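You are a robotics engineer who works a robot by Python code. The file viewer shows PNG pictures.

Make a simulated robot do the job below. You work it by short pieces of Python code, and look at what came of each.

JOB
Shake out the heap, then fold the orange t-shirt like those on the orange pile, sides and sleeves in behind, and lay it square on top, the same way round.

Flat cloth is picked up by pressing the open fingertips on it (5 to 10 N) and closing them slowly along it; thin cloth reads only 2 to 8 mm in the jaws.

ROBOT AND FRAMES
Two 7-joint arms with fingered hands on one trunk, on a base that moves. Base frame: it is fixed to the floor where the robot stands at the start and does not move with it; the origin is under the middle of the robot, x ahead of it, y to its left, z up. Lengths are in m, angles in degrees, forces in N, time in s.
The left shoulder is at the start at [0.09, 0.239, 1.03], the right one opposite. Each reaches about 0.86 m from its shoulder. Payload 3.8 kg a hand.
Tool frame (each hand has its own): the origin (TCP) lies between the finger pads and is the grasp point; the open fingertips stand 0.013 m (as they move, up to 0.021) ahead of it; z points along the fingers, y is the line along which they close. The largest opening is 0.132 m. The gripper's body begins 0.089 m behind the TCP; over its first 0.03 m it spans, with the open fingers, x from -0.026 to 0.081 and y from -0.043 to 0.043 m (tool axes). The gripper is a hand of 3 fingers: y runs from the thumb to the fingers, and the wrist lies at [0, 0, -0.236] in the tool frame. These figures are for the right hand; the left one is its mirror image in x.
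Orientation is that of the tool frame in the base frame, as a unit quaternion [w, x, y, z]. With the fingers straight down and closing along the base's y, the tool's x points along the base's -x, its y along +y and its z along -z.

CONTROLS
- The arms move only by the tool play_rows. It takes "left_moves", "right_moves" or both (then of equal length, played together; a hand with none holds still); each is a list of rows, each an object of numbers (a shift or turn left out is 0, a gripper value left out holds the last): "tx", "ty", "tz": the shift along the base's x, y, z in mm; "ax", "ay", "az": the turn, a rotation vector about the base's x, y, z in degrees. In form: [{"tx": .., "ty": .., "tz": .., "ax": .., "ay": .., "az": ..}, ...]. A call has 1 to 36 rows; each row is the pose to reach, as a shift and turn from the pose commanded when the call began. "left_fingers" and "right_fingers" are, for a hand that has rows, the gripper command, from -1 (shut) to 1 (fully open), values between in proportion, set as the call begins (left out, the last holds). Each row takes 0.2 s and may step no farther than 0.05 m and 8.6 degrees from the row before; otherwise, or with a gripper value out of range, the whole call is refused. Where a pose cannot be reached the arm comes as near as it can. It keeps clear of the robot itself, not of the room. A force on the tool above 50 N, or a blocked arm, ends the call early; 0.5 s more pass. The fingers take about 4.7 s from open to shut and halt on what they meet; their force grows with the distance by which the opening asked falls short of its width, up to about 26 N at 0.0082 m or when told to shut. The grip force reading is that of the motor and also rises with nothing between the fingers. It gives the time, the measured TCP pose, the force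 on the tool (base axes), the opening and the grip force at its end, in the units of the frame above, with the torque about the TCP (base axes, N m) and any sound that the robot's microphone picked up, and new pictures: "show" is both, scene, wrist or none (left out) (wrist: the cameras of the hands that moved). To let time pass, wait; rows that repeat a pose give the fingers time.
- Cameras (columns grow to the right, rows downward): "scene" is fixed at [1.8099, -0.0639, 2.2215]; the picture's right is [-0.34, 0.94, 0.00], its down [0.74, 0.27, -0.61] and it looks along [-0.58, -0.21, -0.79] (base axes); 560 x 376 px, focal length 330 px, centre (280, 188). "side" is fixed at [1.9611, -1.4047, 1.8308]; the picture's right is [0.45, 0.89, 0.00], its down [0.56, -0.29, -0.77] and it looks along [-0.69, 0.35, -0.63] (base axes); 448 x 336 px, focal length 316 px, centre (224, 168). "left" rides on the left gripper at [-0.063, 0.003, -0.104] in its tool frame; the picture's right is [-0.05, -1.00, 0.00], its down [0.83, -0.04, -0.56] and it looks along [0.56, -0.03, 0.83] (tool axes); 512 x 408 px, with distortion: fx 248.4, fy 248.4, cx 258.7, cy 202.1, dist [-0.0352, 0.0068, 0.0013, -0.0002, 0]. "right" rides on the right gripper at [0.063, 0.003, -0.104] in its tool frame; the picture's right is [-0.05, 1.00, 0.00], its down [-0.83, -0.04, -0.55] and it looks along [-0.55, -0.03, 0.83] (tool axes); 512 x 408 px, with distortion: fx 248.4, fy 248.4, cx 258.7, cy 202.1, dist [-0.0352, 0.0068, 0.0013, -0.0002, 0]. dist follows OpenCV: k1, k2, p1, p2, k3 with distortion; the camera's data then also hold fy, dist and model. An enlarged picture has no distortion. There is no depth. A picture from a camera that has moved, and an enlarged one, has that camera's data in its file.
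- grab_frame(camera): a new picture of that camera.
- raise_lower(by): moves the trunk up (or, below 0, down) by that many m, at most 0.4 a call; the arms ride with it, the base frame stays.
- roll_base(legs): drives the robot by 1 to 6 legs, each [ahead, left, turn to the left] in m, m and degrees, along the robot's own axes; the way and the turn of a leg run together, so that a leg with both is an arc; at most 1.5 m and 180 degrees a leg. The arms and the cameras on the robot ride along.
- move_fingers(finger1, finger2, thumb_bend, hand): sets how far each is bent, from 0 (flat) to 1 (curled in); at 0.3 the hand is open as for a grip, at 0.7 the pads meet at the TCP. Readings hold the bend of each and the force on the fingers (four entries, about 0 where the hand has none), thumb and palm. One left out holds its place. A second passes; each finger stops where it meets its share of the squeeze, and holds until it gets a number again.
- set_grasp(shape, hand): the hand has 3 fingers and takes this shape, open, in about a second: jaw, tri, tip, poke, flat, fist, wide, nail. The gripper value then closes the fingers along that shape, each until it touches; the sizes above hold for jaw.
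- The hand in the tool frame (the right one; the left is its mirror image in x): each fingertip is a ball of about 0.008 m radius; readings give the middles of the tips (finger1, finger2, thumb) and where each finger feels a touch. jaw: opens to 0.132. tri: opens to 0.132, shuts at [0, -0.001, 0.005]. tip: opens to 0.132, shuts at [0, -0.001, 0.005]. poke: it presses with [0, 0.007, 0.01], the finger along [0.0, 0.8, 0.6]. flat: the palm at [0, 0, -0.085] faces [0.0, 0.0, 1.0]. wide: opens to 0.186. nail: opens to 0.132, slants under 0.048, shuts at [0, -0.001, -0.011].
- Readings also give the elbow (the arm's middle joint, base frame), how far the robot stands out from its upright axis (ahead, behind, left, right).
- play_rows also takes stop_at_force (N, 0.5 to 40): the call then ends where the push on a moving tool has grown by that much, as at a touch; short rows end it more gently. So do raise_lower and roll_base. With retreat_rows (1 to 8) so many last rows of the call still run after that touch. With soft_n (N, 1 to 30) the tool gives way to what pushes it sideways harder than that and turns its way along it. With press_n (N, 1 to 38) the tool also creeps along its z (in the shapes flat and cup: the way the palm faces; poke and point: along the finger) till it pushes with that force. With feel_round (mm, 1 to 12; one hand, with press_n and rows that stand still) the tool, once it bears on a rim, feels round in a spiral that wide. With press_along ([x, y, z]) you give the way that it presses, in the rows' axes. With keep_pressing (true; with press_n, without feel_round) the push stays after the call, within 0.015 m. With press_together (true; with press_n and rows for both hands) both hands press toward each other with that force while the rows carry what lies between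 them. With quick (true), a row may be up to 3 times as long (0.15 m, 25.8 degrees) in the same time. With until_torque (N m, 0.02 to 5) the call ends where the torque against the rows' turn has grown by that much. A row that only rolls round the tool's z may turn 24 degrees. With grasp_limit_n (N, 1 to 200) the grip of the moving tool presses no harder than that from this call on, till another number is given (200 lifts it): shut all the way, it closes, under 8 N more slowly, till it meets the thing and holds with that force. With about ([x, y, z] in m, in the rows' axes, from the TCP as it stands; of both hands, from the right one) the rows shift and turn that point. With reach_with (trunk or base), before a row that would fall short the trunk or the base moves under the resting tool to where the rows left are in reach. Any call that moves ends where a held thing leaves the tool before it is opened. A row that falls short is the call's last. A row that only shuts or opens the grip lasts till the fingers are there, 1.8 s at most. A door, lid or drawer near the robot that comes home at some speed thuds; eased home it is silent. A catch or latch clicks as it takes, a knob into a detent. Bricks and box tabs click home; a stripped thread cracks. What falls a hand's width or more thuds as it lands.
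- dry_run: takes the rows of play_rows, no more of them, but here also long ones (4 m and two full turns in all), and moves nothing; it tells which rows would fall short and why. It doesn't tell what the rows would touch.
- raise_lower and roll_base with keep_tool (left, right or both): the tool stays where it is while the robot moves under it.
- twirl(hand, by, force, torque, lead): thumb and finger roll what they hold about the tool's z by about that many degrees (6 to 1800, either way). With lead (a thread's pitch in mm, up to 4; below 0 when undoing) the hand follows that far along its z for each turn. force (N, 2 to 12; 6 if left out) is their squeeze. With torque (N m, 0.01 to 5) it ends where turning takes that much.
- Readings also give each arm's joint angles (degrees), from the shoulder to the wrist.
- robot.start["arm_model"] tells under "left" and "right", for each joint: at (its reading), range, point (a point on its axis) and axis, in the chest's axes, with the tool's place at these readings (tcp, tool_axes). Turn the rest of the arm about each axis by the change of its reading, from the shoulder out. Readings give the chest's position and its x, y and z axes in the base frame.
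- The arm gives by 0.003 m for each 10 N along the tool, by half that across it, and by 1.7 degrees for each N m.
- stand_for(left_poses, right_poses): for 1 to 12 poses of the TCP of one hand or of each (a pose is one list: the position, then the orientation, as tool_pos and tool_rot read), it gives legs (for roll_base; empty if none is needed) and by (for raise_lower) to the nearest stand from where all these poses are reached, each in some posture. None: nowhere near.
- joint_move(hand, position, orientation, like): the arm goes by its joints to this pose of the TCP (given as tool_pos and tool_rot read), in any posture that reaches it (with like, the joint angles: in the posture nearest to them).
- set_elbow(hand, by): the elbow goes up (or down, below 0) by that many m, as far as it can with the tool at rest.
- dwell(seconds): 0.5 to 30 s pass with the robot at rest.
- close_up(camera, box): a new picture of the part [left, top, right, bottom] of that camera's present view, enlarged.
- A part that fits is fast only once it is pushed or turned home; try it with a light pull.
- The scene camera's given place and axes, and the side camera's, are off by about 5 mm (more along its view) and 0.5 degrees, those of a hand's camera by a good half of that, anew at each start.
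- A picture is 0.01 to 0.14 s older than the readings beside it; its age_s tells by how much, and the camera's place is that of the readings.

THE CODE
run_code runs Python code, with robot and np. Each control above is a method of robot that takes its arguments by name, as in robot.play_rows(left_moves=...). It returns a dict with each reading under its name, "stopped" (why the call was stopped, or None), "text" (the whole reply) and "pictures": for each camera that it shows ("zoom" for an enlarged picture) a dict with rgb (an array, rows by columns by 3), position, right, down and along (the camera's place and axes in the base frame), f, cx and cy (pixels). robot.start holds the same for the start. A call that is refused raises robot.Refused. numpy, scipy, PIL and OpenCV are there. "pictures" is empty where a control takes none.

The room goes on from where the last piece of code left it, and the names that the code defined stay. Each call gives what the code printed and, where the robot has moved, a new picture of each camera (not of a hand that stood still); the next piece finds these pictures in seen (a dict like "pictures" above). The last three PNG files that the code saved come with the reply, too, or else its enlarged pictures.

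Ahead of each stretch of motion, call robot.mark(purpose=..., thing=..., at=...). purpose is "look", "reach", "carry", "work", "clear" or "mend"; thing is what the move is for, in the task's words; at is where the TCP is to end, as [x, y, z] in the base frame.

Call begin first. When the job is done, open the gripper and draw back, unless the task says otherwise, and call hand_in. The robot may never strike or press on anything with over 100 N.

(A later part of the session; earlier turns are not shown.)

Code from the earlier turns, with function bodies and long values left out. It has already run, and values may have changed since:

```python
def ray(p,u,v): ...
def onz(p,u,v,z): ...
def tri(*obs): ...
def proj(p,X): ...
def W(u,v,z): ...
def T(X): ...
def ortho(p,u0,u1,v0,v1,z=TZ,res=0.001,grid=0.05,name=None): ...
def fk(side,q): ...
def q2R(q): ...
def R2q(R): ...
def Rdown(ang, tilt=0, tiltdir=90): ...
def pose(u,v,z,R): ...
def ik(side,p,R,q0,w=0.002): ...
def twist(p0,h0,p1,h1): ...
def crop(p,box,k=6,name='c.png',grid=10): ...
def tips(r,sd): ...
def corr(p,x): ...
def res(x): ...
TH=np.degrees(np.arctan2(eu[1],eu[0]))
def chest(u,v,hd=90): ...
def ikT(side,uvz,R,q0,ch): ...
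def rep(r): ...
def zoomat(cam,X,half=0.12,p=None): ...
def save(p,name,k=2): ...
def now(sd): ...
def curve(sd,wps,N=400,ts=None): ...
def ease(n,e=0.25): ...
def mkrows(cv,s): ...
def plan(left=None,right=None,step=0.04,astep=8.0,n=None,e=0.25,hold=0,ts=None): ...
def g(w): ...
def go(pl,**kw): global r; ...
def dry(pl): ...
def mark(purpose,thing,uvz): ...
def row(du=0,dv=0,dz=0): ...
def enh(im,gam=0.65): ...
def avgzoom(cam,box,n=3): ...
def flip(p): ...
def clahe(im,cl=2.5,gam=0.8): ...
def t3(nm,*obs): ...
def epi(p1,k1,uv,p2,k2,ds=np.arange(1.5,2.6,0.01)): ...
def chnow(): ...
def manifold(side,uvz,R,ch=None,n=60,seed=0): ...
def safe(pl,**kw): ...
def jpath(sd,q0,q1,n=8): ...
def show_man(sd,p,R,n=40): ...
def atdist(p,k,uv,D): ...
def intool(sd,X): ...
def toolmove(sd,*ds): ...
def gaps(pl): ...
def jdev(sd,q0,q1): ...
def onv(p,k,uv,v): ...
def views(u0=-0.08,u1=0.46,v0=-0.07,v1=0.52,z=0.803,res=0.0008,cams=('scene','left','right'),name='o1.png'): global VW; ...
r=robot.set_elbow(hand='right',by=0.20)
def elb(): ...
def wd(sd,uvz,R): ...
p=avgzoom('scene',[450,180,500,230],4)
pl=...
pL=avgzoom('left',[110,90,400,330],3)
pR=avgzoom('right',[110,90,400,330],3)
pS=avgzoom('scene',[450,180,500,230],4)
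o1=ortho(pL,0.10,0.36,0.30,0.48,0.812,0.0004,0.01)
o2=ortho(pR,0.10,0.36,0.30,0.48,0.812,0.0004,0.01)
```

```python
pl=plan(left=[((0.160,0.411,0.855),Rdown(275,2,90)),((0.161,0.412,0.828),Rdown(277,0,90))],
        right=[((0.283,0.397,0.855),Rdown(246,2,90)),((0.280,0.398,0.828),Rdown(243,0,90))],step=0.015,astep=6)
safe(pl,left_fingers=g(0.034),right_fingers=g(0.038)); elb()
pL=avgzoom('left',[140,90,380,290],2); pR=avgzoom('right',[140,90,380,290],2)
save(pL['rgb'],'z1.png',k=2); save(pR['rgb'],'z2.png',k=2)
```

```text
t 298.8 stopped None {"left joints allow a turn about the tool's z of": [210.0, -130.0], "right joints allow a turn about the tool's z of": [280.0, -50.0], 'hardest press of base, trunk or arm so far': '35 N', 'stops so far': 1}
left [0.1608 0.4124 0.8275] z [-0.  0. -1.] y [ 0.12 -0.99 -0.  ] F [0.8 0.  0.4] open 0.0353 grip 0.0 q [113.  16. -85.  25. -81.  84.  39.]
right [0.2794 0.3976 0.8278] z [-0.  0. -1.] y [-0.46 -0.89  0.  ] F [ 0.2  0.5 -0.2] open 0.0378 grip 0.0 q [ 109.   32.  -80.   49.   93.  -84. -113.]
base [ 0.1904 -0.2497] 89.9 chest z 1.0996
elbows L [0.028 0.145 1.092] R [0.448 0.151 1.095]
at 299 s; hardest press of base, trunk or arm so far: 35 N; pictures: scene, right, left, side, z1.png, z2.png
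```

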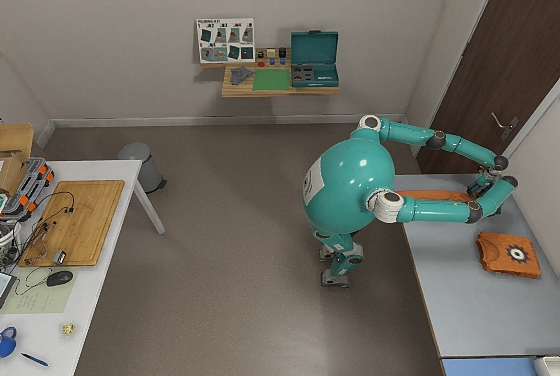

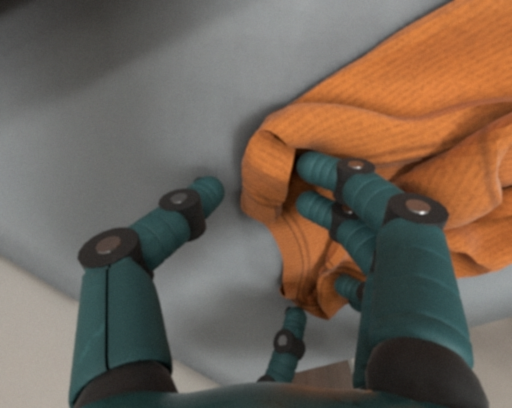

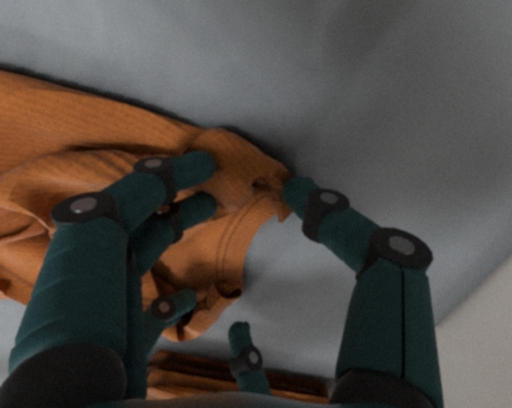

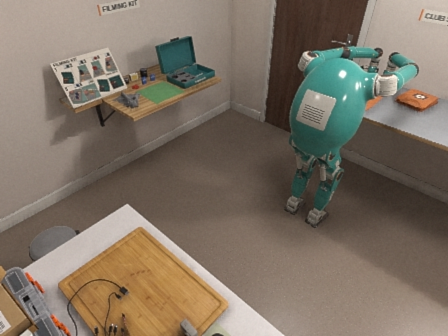

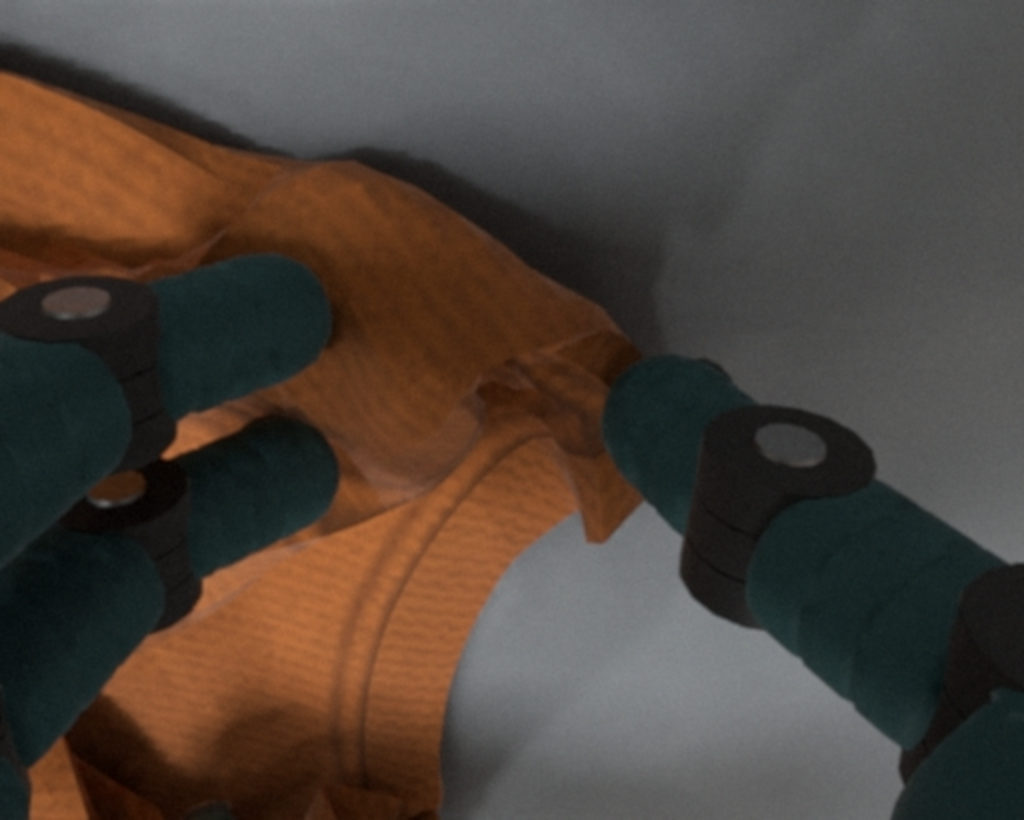

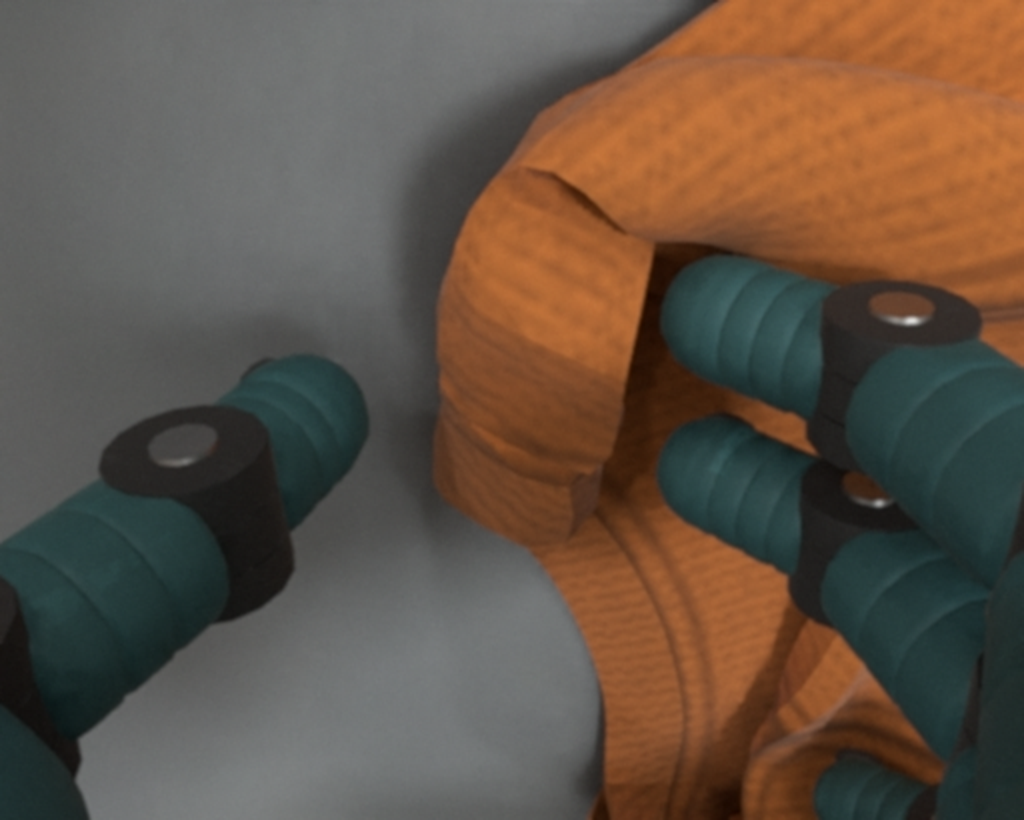

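```python
pl=plan(left=[((0.161,0.416,0.8175),Rdown(277,0,90))],right=[((0.279,0.397,0.8175),Rdown(243,0,90))],n=3)
safe(pl)
pl=plan(left=[((0.161,0.415,0.8175),None),((0.161,0.414,0.8185),None)],right=[((0.282,0.403,0.818),None),((0.286,0.411,0.824),None)],n=9,hold=3)
safe(pl,left_fingers=-1,right_fingers=-1)
pL=avgzoom('left',[140,90,380,290],2); pR=avgzoom('right',[140,90,380,290],2)
save(pL['rgb'],'z1.png',k=2); save(pR['rgb'],'z2.png',k=2)
```

```text
t 300.1 stopped None {"left joints allow a turn about the tool's z of": [200.0, -140.0], "right joints allow a turn about the tool's z of": [280.0, -50.0], 'hardest press of base, trunk or arm so far': '35 N', 'stops so far': 1}
left [0.1612 0.4154 0.8179] z [ 0.01  0.   -1.  ] y [ 0.12 -0.99 -0.  ] F [1.1 0.2 1.8] open 0.0353 grip 0.2 q [111.  11. -77.  14. -89.  84.  34.]
right [0.2792 0.3973 0.817 ] z [ 0.01  0.   -1.  ] y [-0.45 -0.89 -0.  ] F [0.1 0.1 0.3] open 0.0374 grip 0.0 q [ 108.   31.  -80.   48.   93.  -83. -114.]
base [ 0.1904 -0.2497] 89.9 chest z 1.1015
t 304.7 stopped None {"left joints allow a turn about the tool's z of": [210.0, -140.0], "right joints allow a turn about the tool's z of": [290.0, -50.0], 'hardest press of base, trunk or arm so far': '35 N', 'stops so far': 1}
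left [0.1613 0.4144 0.8192] z [ 0.01  0.01 -1.  ] y [ 0.13 -0.99 -0.  ] F [1.1 0.7 1.9] open 0.0 grip 26.3 q [110.  12. -74.  18. -92.  85.  36.]
right [0.2863 0.4114 0.8245] z [ 0.01  0.   -1.  ] y [-0.45 -0.89 -0.  ] F [-1.1 -0.1 -0.1] open 0.0 grip 26.4 q [ 108.   29.  -80.   41.   93.  -84. -119.]
base [ 0.1904 -0.2497] 89.9 chest z 1.1021
at 305 s; hardest press of base, trunk or arm so far: 35 N; pictures: scene, right, left, side, z1.png, z2.png
```

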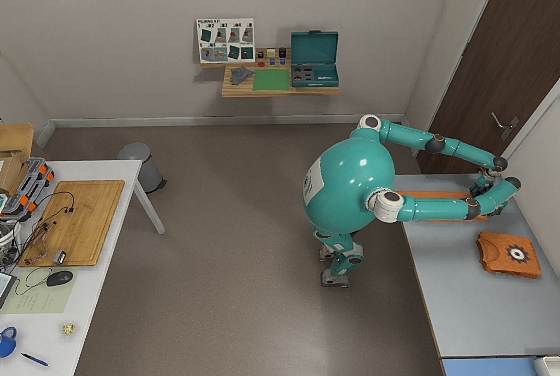

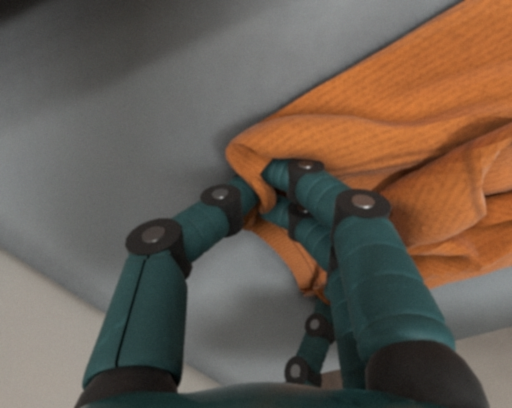

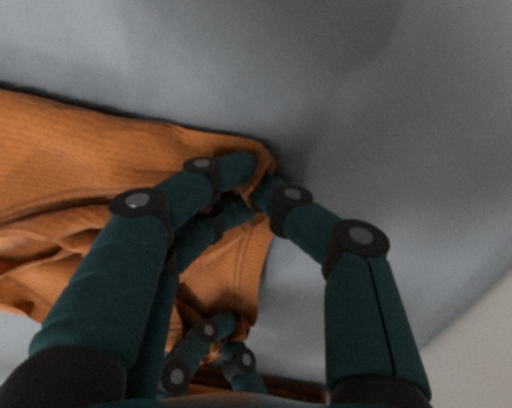

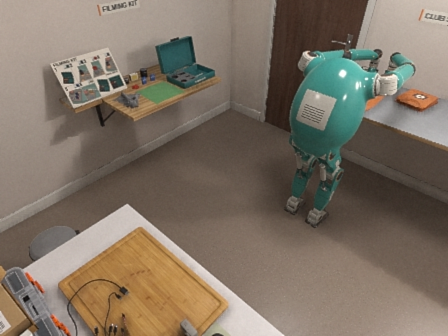

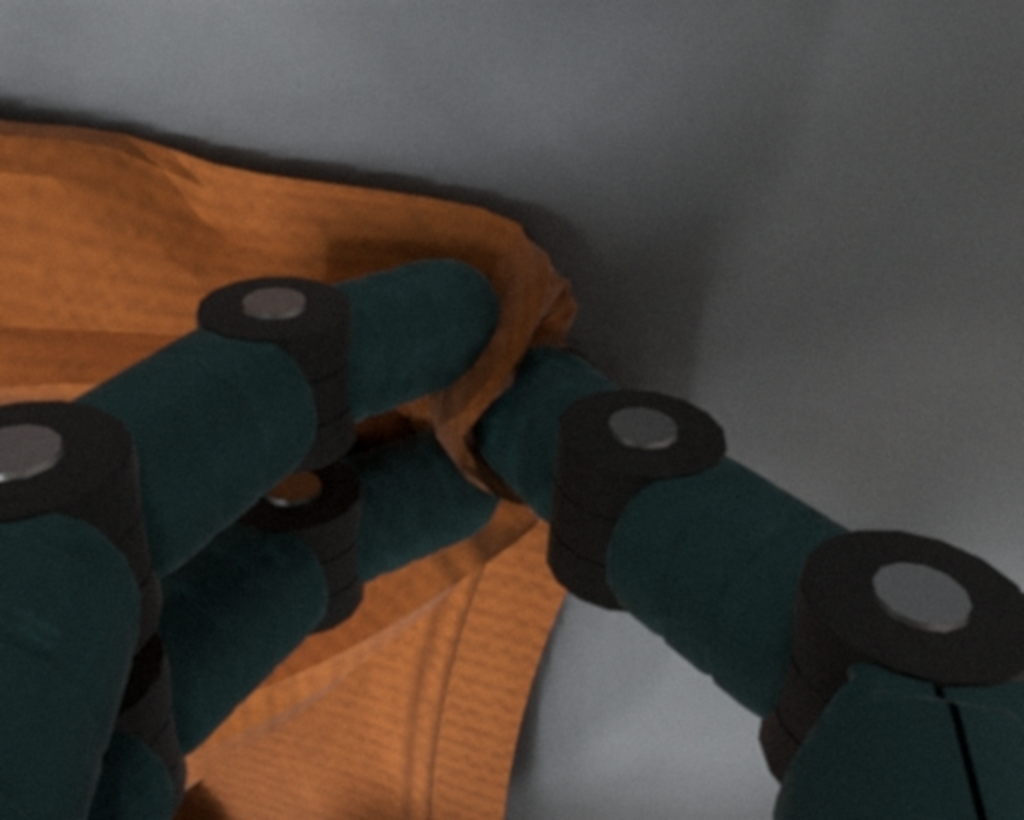

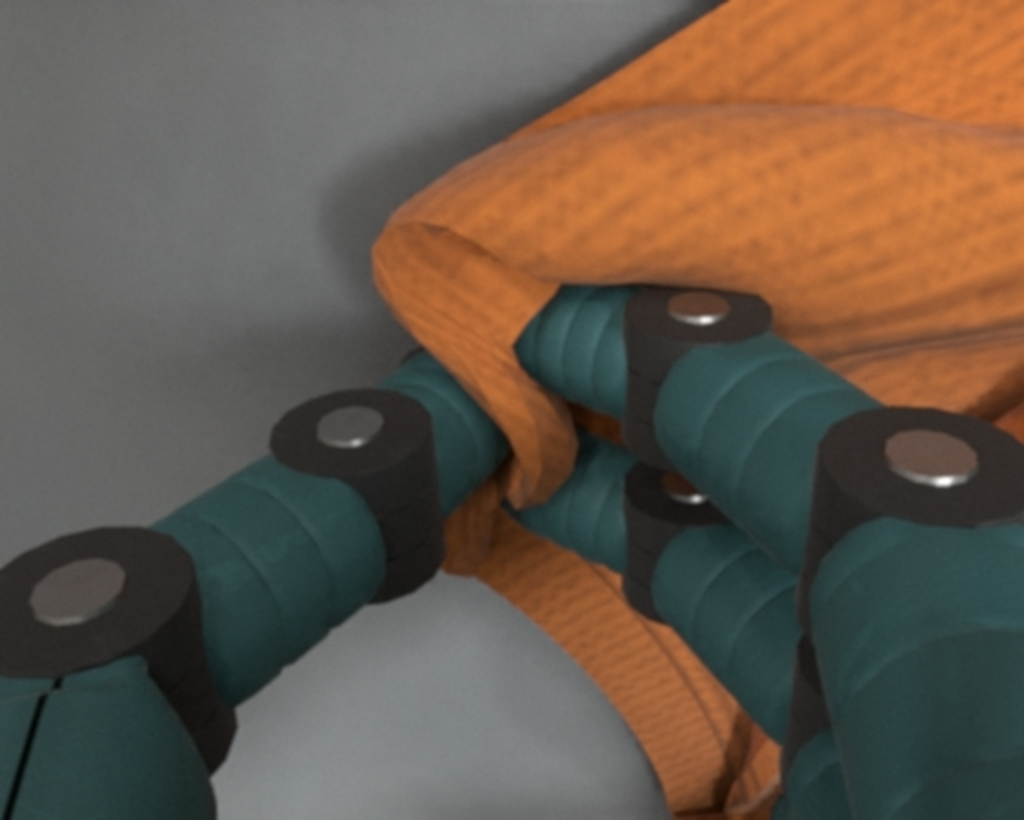

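```python
mark('work','fold the orange t-shirt in half, collar end onto the hem',(0.142,-0.02,0.84))
pl=plan(left=[((0.159,0.400,0.858),Rdown(275,6,90)),((0.155,0.345,0.910),Rdown(271,18,90)),((0.151,0.26,0.942),Rdown(268,30,90))],
        right=[((0.287,0.397,0.862),Rdown(250,6,90)),((0.287,0.342,0.912),Rdown(260,18,90)),((0.285,0.257,0.943),Rdown(268,30,90))],step=0.018,astep=5)
print(len(pl['left_moves']))
safe(pl); elb()
p=avgzoom('scene',[390,165,500,240],3); save(p['rgb'],'z1.png',k=2)
```

```text
17
t 308.7 stopped None {"left joints allow a turn about the tool's z of": [270.0, -90.0], "right joints allow a turn about the tool's z of": [270.0, -90.0], 'hardest press of base, trunk or arm so far': '35 N', 'stops so far': 1}
left [0.1506 0.2596 0.9412] z [-0.01  0.5  -0.87] y [-0.03 -0.87 -0.5 ] F [ 0.8  0.5 -0.2] open 0.0 grip 26.0 q [ 119.   50.  -81.  118. -110.   85.   95.]
right [0.2854 0.2566 0.9422] z [-0.    0.49 -0.87] y [-0.04 -0.87 -0.49] F [-0.8 -0.2 -0.3] open 0.0 grip 26.0 q [118.  61. -81. 124.  70. -82. -86.]
base [ 0.1904 -0.2497] 89.9 chest z 1.1017
elbows L [-0.145  0.13   1.18 ] R [0.58  0.102 1.184]
at 309 s; hardest press of base, trunk or arm so far: 35 N; pictures: scene, right, left, side, z1.png
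```

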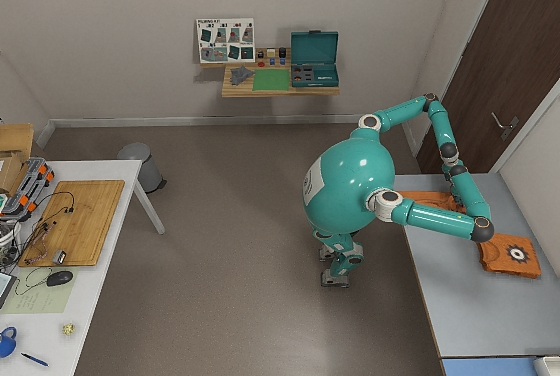

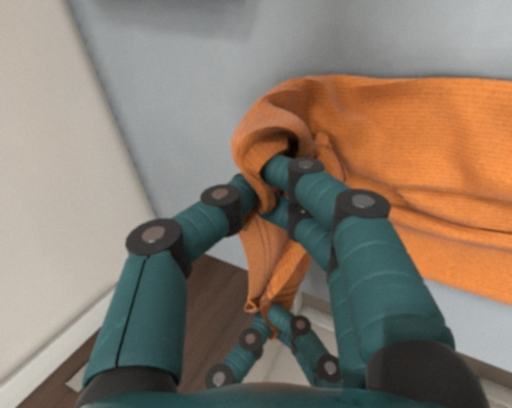

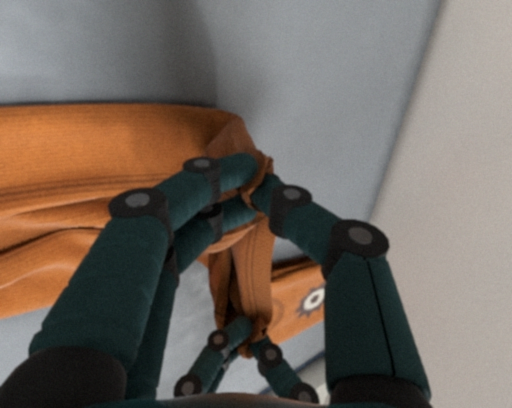

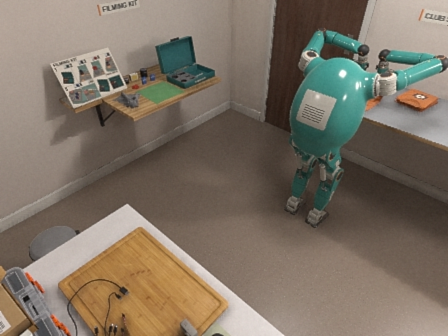

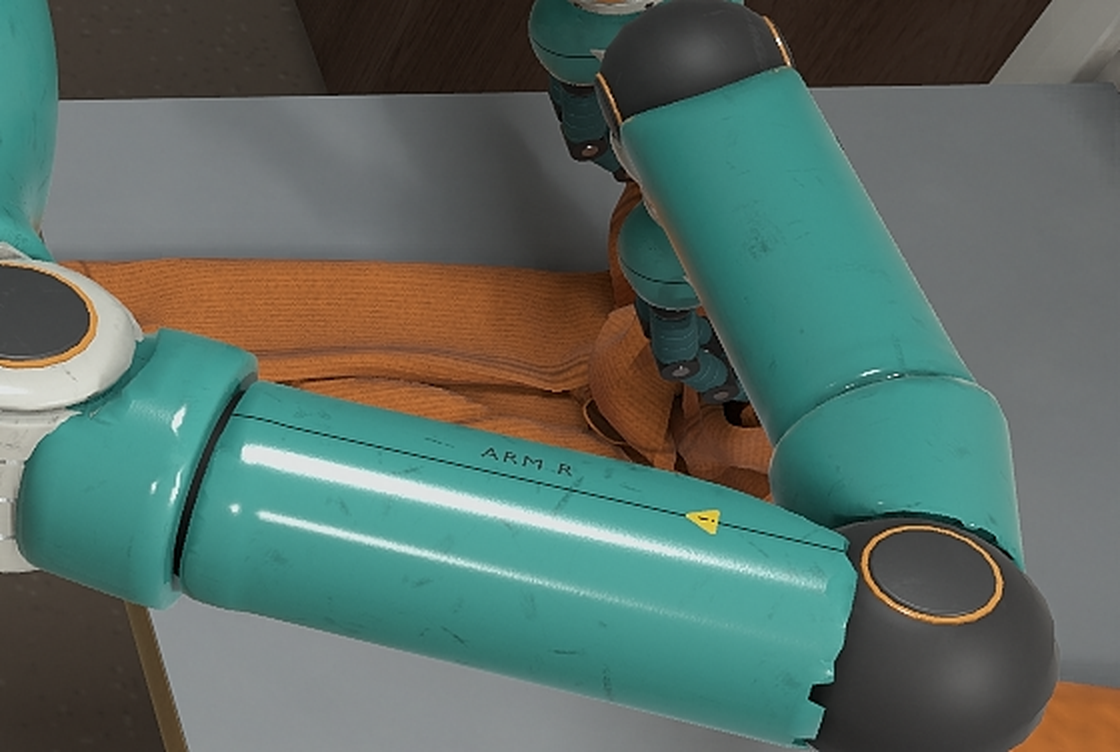

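```python
x,y,h=r['robot x, y, heading']
r=robot.roll_base(legs=[twist([x,y],h,W(0.186,-0.425,0),TH+90)]); rep(r); elb()
p=avgzoom('scene',[385,165,495,240],3); save(p['rgb'],'z1.png',k=2)
pl_=robot.grab_frame(camera='left'); pr_=robot.grab_frame(camera='right')
save(np.hstack([pl_['pictures']['left']['rgb'],pr_['pictures']['right']['rgb']]),'hands.png',k=1)
```

```text
t 310.8 stopped None {'hardest press of base, trunk or arm so far': '35 N', 'stops so far': 1}
left [0.1441 0.0883 0.9416] z [-0.01  0.5  -0.87] y [-0.03 -0.87 -0.5 ] F [0.5 0.1 0.3] open 0.0 grip 26.4 q [ 119.   50.  -81.  118. -110.   85.   94.]
right [0.2784 0.0855 0.9435] z [-0.01  0.5  -0.87] y [-0.03 -0.87 -0.5 ] F [-0.9  0.4  0.4] open 0.0 grip 26.5 q [118.  61. -81. 124.  70. -82. -85.]
base [ 0.1842 -0.4213] 90.1 chest z 1.1016
elbows L [-0.151 -0.042  1.18 ] R [ 0.574 -0.067  1.184]
at 311 s; hardest press of base, trunk or arm so far: 35 N; pictures: scene, right, left, side, z1.png, hands.png
```

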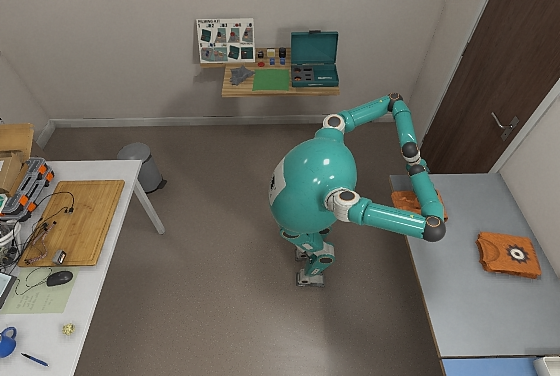

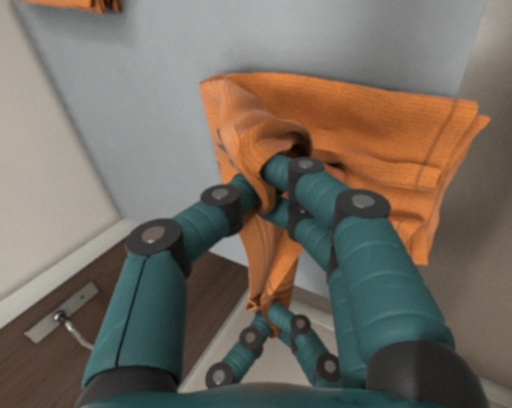

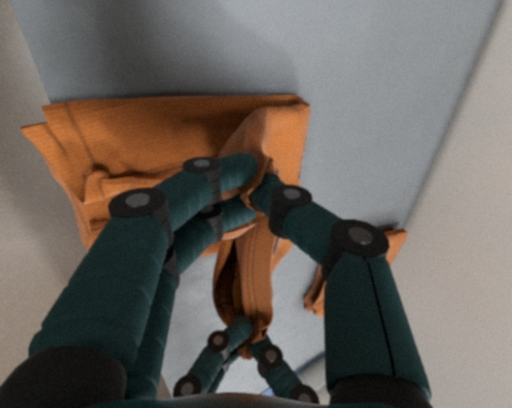

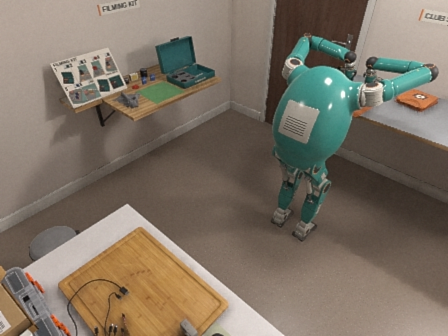

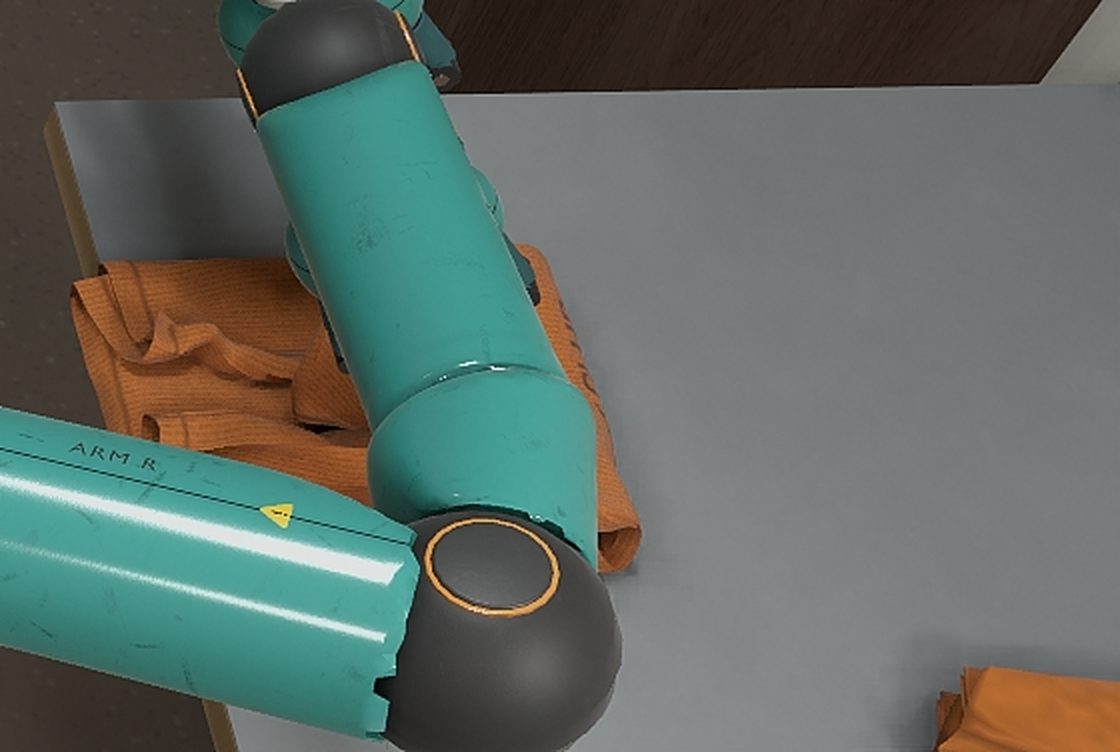

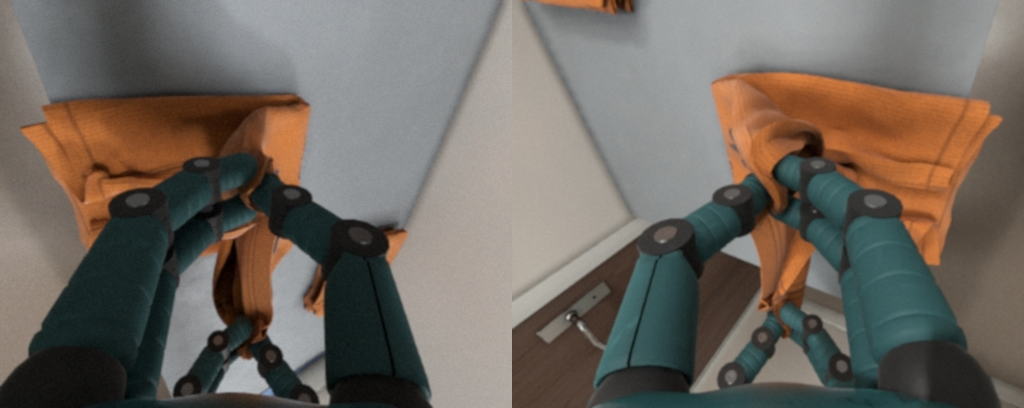

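```python
fl=pl_['pictures']['left']; fr=pr_['pictures']['right']; ps=p
t3('hem back L',(fl,1,(22,127)),(ps,2,(72,283)))
t3('hem front L',(fl,1,(43,106)),(ps,2,(103,262)))
t3('hem back L2',(fl,1,(22,127)),(fr,1,(427,264)))
t3('fold R',(fr,1,(200,83)),(ps,2,(640,535)))
t3('fold L',(fl,1,(309,105)),(ps,2,(532,246)))
for nm,pp,px in [('hem back R',fr,(490,119)),('hem front R',fr,(478,102)),('hem back L',fl,(22,127)),('hem front L',fl,(43,106))]:
    print(nm,[np.round(T(onz(pp,px[0],px[1],z)),3) for z in (0.80,0.79,0.78)])
for nm,pp,px in [('side R',fr,(440,96)),('side R',fr,(330,80)),('side R',fr,(230,72)),('side L',fl,(80,99)),('side L',fl,(180,96)),('side L',fl,(290,96)),('edgeL',fl,(48,95)),('edgeR',fr,(460,95))]:
    print(nm,np.round(T(onz(pp,px[0],px[1],0.801)),3))
```

```text
hem back L [ 0.1345 -0.0213  0.8089] [0.0003 0.0003]
hem front L [ 0.1224 -0.0038  0.8118] [0.0013 0.0013]
hem back L2 [ 0.1355 -0.0223  0.8038] [0.0006 0.0006]
fold R [0.308  0.2188 0.8252] [0.0005 0.0005]
fold L [0.1355 0.2116 0.8342] [0.0032 0.0032]
hem back R [array([ 0.282, -0.023,  0.8  ]), array([ 0.28 , -0.026,  0.79 ]), array([ 0.277, -0.028,  0.78 ])]
hem front R [array([ 0.293, -0.013,  0.8  ]), array([ 0.291, -0.015,  0.79 ]), array([ 0.289, -0.016,  0.78 ])]
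hem back L [array([ 0.136, -0.024,  0.8  ]), array([ 0.139, -0.026,  0.79 ]), array([ 0.141, -0.029,  0.78 ])]
hem front L [array([ 0.124, -0.007,  0.8  ]), array([ 0.126, -0.009,  0.79 ]), array([ 0.127, -0.011,  0.78 ])]
side R [0.297 0.011 0.801]
side R [0.307 0.093 0.801]
side R [0.314 0.197 0.801]
side L [0.121 0.017 0.801]
side L [0.125 0.09  0.801]
side L [0.133 0.208 0.801]
edgeL [ 0.117 -0.001  0.801]
edgeR [ 0.298 -0.001  0.801]
at 311 s; hardest press of base, trunk or arm so far: 35 N; pictures: none, as the robot has not moved
```

```python
x,y,h=r['robot x, y, heading']
r=robot.roll_base(legs=[twist([x,y],h,W(0.205,-0.555,0),TH+90)],keep_tool='both'); rep(r); elb()
print(wd('left',(0.142,-0.012,0.835),Rdown(267,58,88)),wd('right',(0.276,-0.018,0.835),Rdown(267,58,88)),wd('left',(0.142,-0.06,0.80),Rdown(267,62,88)))
pl=plan(left=[((0.143,0.040,0.905),Rdown(266,42,88)),((0.142,0.002,0.862),Rdown(264,53,88)),((0.142,-0.008,0.840),Rdown(264,58,88))],
        right=[((0.278,0.035,0.906),Rdown(270,42,88)),((0.277,-0.004,0.863),Rdown(272,53,88)),((0.277,-0.014,0.841),Rdown(272,58,88))],step=0.014,astep=4)
print(len(pl['left_moves'])); dry(pl)
```

```text
t 314.8 stopped None {'hardest press of base, trunk or arm so far': '35 N', 'stops so far': 1}
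left [0.1435 0.09   0.9412] z [-0.01  0.5  -0.87] y [-0.03 -0.87 -0.5 ] F [0.8 0.4 0.4] open 0.0 grip 26.1 q [ 117.   47.  -82.   90. -109.   76.   71.]
right [0.2777 0.0865 0.9426] z [-0.    0.5  -0.87] y [-0.03 -0.87 -0.5 ] F [-0.8  0.3  0. ] open 0.0 grip 25.9 q [ 116.   50.  -81.   92.   71.  -75. -106.]
base [ 0.2033 -0.5517] 89.7 chest z 1.1019
elbows L [-0.119 -0.167  1.164] R [ 0.541 -0.173  1.164]
0.38 0.377 0.36
14
rows 14 every row is in reach
left fingertips at the last pose, as now bent (base frame): [[0.609, 0.139, 0.834], [0.632, 0.146, 0.834], [0.619, 0.148, 0.844]]
right fingertips at the last pose, as now bent (base frame): [[0.76, 0.19, 0.835], [0.738, 0.18, 0.834], [0.747, 0.189, 0.846]]
at 315 s; hardest press of base, trunk or arm so far: 35 N; pictures: scene, side
```

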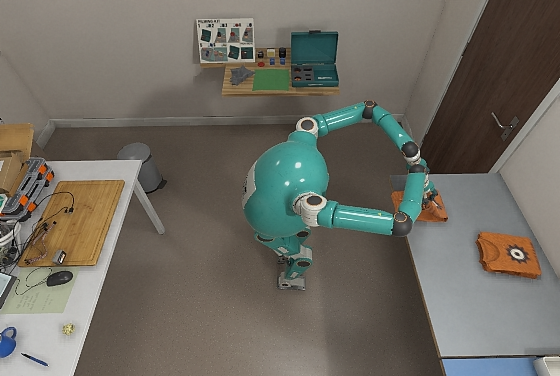

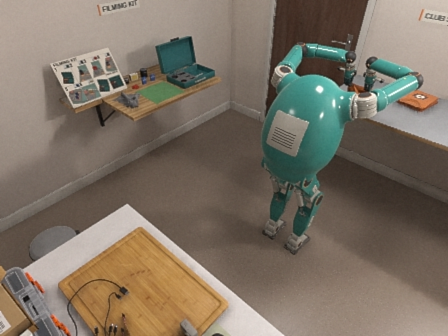

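```python
safe(pl); elb()
pS=avgzoom('scene',[380,175,470,235],4); save(pS['rgb'],'z1.png',k=2)
save(ortho(pS,0.06,0.38,-0.08,0.27,0.825,0.0005,0.05),'o1.png',k=1)
```

```text
t 318.0 stopped None {"left joints allow a turn about the tool's z of": [330.0, -60.0], "right joints allow a turn about the tool's z of": [300.0, -150.0], 'hardest press of base, trunk or arm so far': '35 N', 'stops so far': 1}
left [ 0.142  -0.0083  0.8399] z [ 0.03  0.85 -0.53] y [-0.09 -0.53 -0.85] F [0.8 0.5 0.5] open 0.0 grip 26.4 q [ 104.   46.  -99.  124. -164.   88.  111.]
right [ 0.2768 -0.0144  0.8418] z [ 0.02  0.85 -0.53] y [ 0.05 -0.53 -0.85] F [-0.4  0.6  0. ] open 0.0 grip 25.8 q [103.  46. -98. 125.  17. -93. -68.]
base [ 0.2032 -0.5518] 89.7 chest z 1.1015
elbows L [-0.137 -0.169  1.085] R [ 0.544 -0.171  1.079]
at 318 s; hardest press of base, trunk or arm so far: 35 N; pictures: scene, right, left, side, z1.png, o1.png
```

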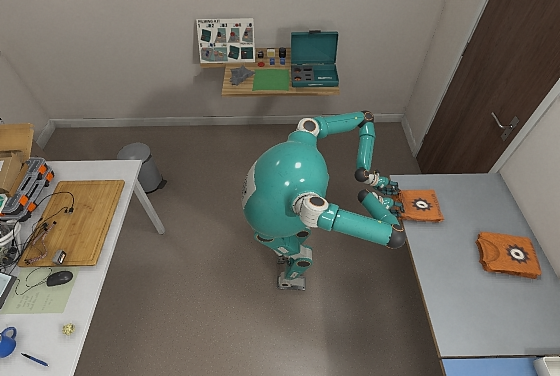

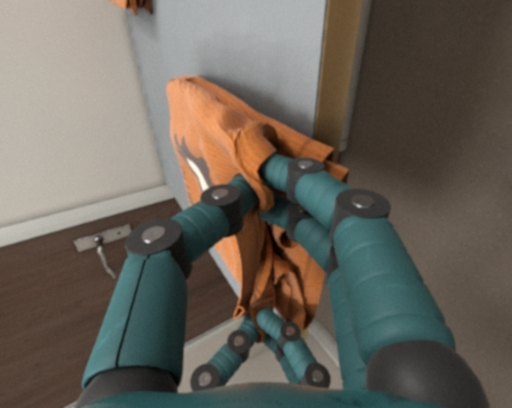

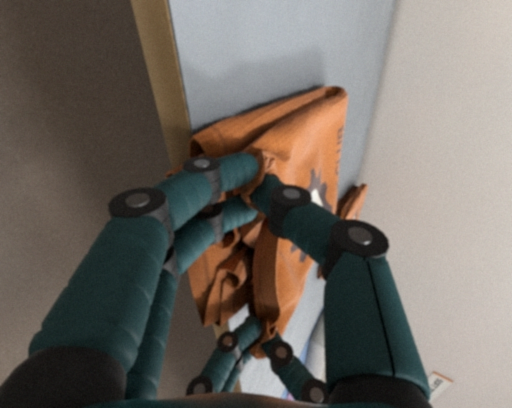

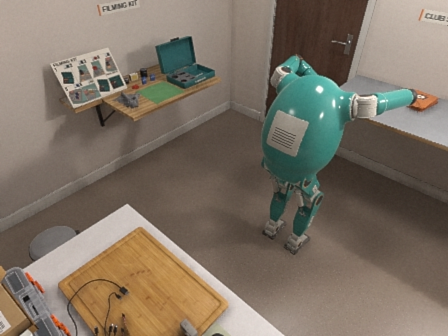

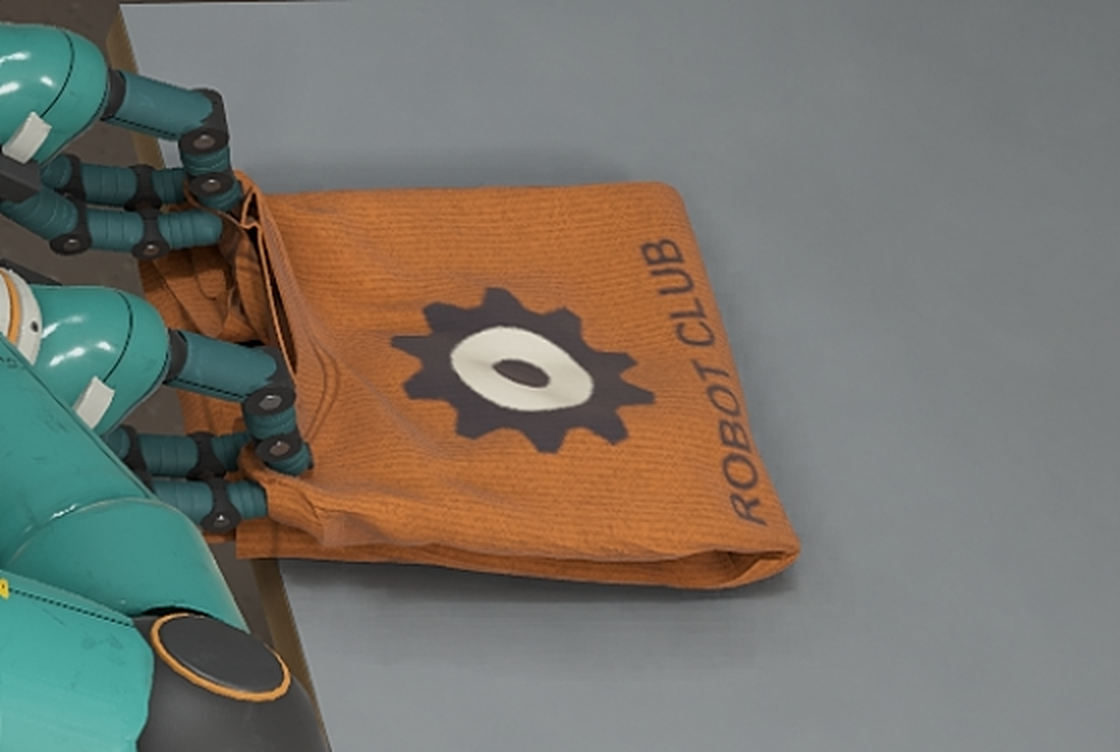

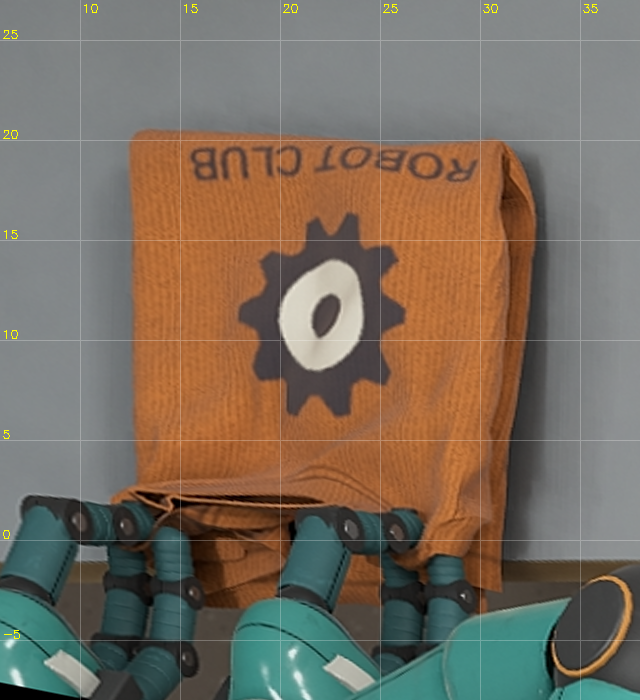

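```python
pL=avgzoom('left',[150,70,380,380],3); pR=avgzoom('right',[150,60,380,370],3)
save(pL['rgb'],'z1.png',k=2); save(pR['rgb'],'z2.png',k=2)
pP=avgzoom('scene',[468,222,552,288],4)
save(ortho(pP,0.35,0.67,0.28,0.63,0.83,0.0005,0.05),'o1.png',k=1)
```

```text
at 318 s; hardest press of base, trunk or arm so far: 35 N; pictures: z1.png, z2.png, o1.png
```

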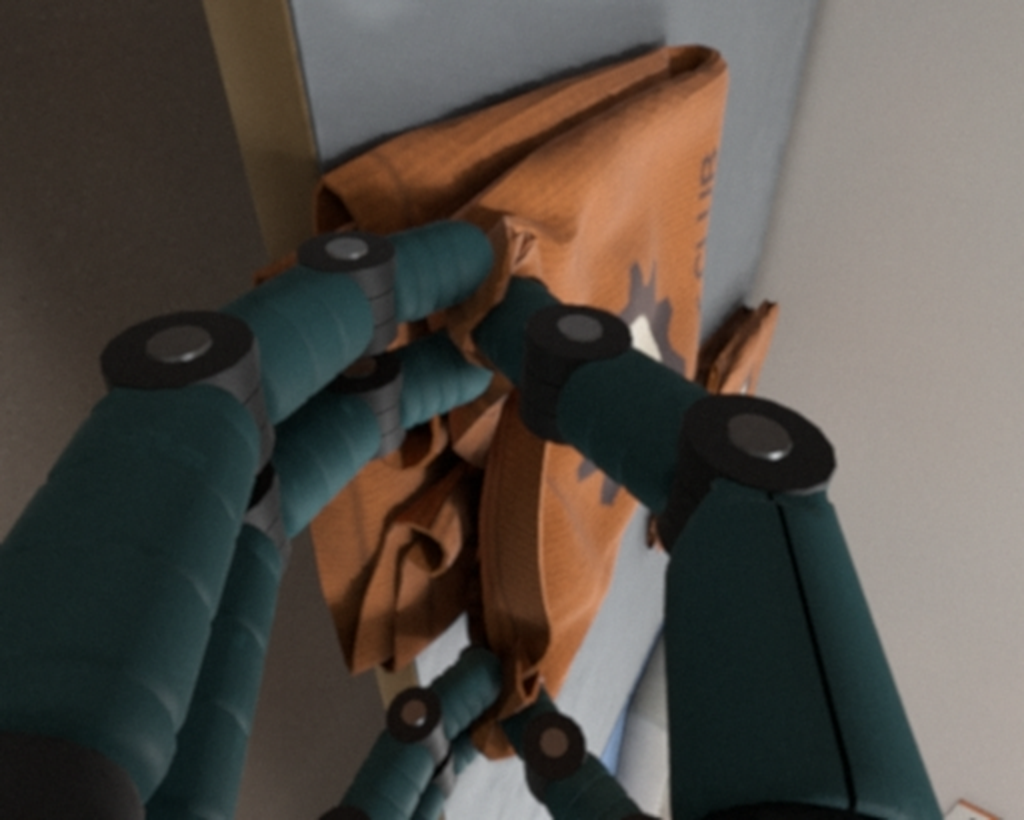

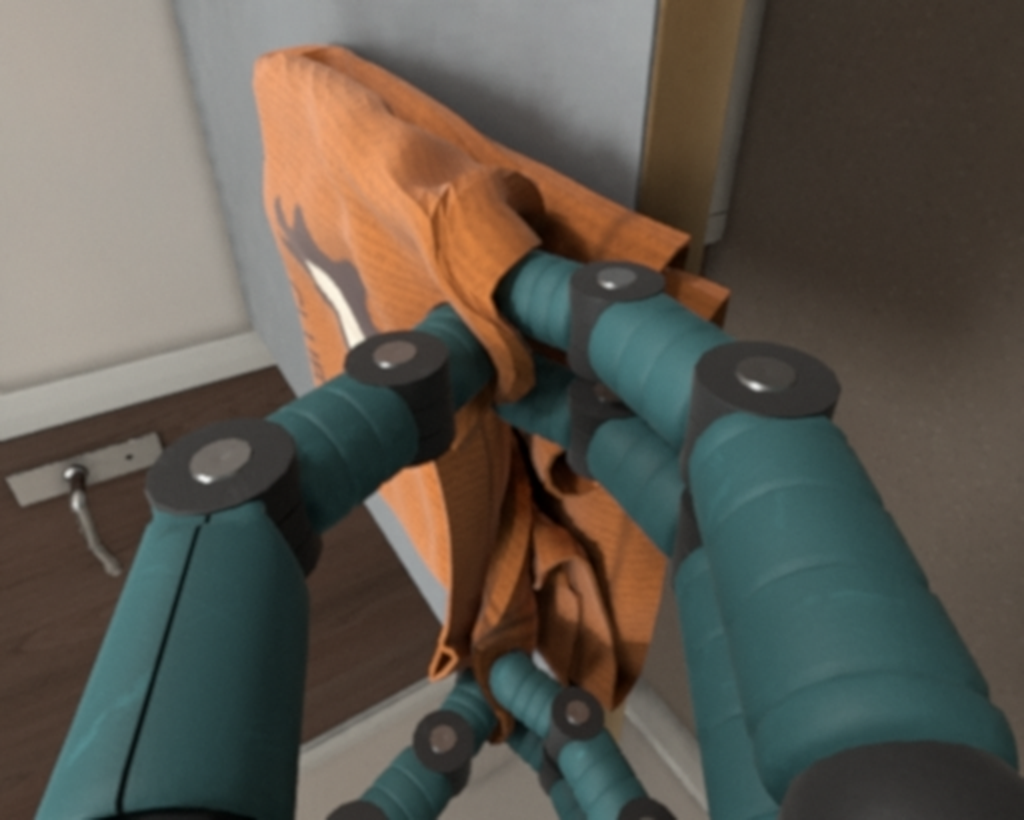

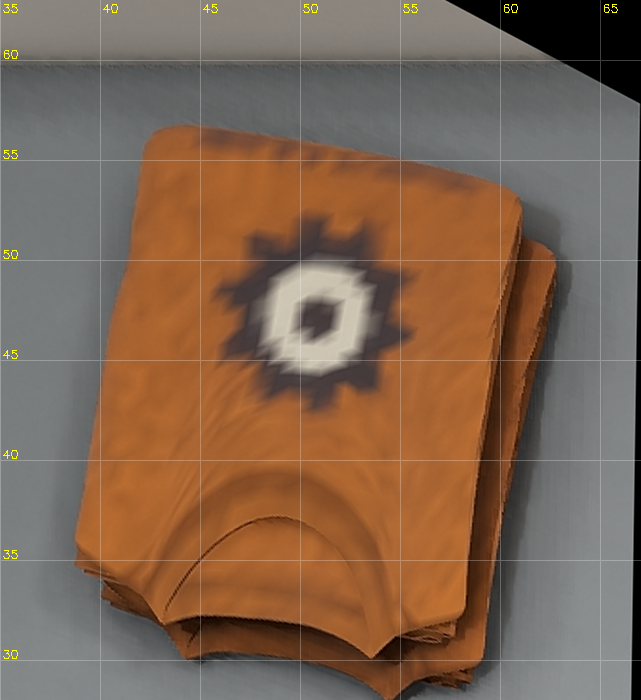

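```python
pl=plan(left=[((0.141,-0.019,0.840),Rdown(266,78,88))],right=[((0.276,-0.024,0.841),Rdown(270,78,88))],step=0.01,astep=4)
print(len(pl['left_moves']))
safe(pl); elb()
pS=avgzoom('scene',[380,175,470,235],4); save(pS['rgb'],'z1.png',k=2)
```

```text
7
t 319.8 stopped None {"left joints allow a turn about the tool's z of": [340.0, -10.0], "right joints allow a turn about the tool's z of": [320.0, -160.0], 'hardest press of base, trunk or arm so far': '35 N', 'stops so far': 1}
left [ 0.1406 -0.0195  0.8406] z [ 0.03  0.98 -0.2 ] y [-0.05 -0.2  -0.98] F [0.6 0.8 0.2] open 0.0 grip 25.5 q [ 126.   19. -140.  121. -164.  101.  159.]
right [ 0.2761 -0.0233  0.8402] z [ 0.04  0.98 -0.21] y [ 0.03 -0.21 -0.98] F [-1.   0.8  0.3] open 0.0 grip 25.9 q [  98.   38. -108.  121.   -7. -107.  -59.]
base [ 0.2032 -0.5518] 89.7 chest z 1.103
elbows L [ 0.032 -0.16   1.156] R [ 0.514 -0.169  1.037]
at 320 s; hardest press of base, trunk or arm so far: 35 N; pictures: scene, right, left, side, z1.png
```

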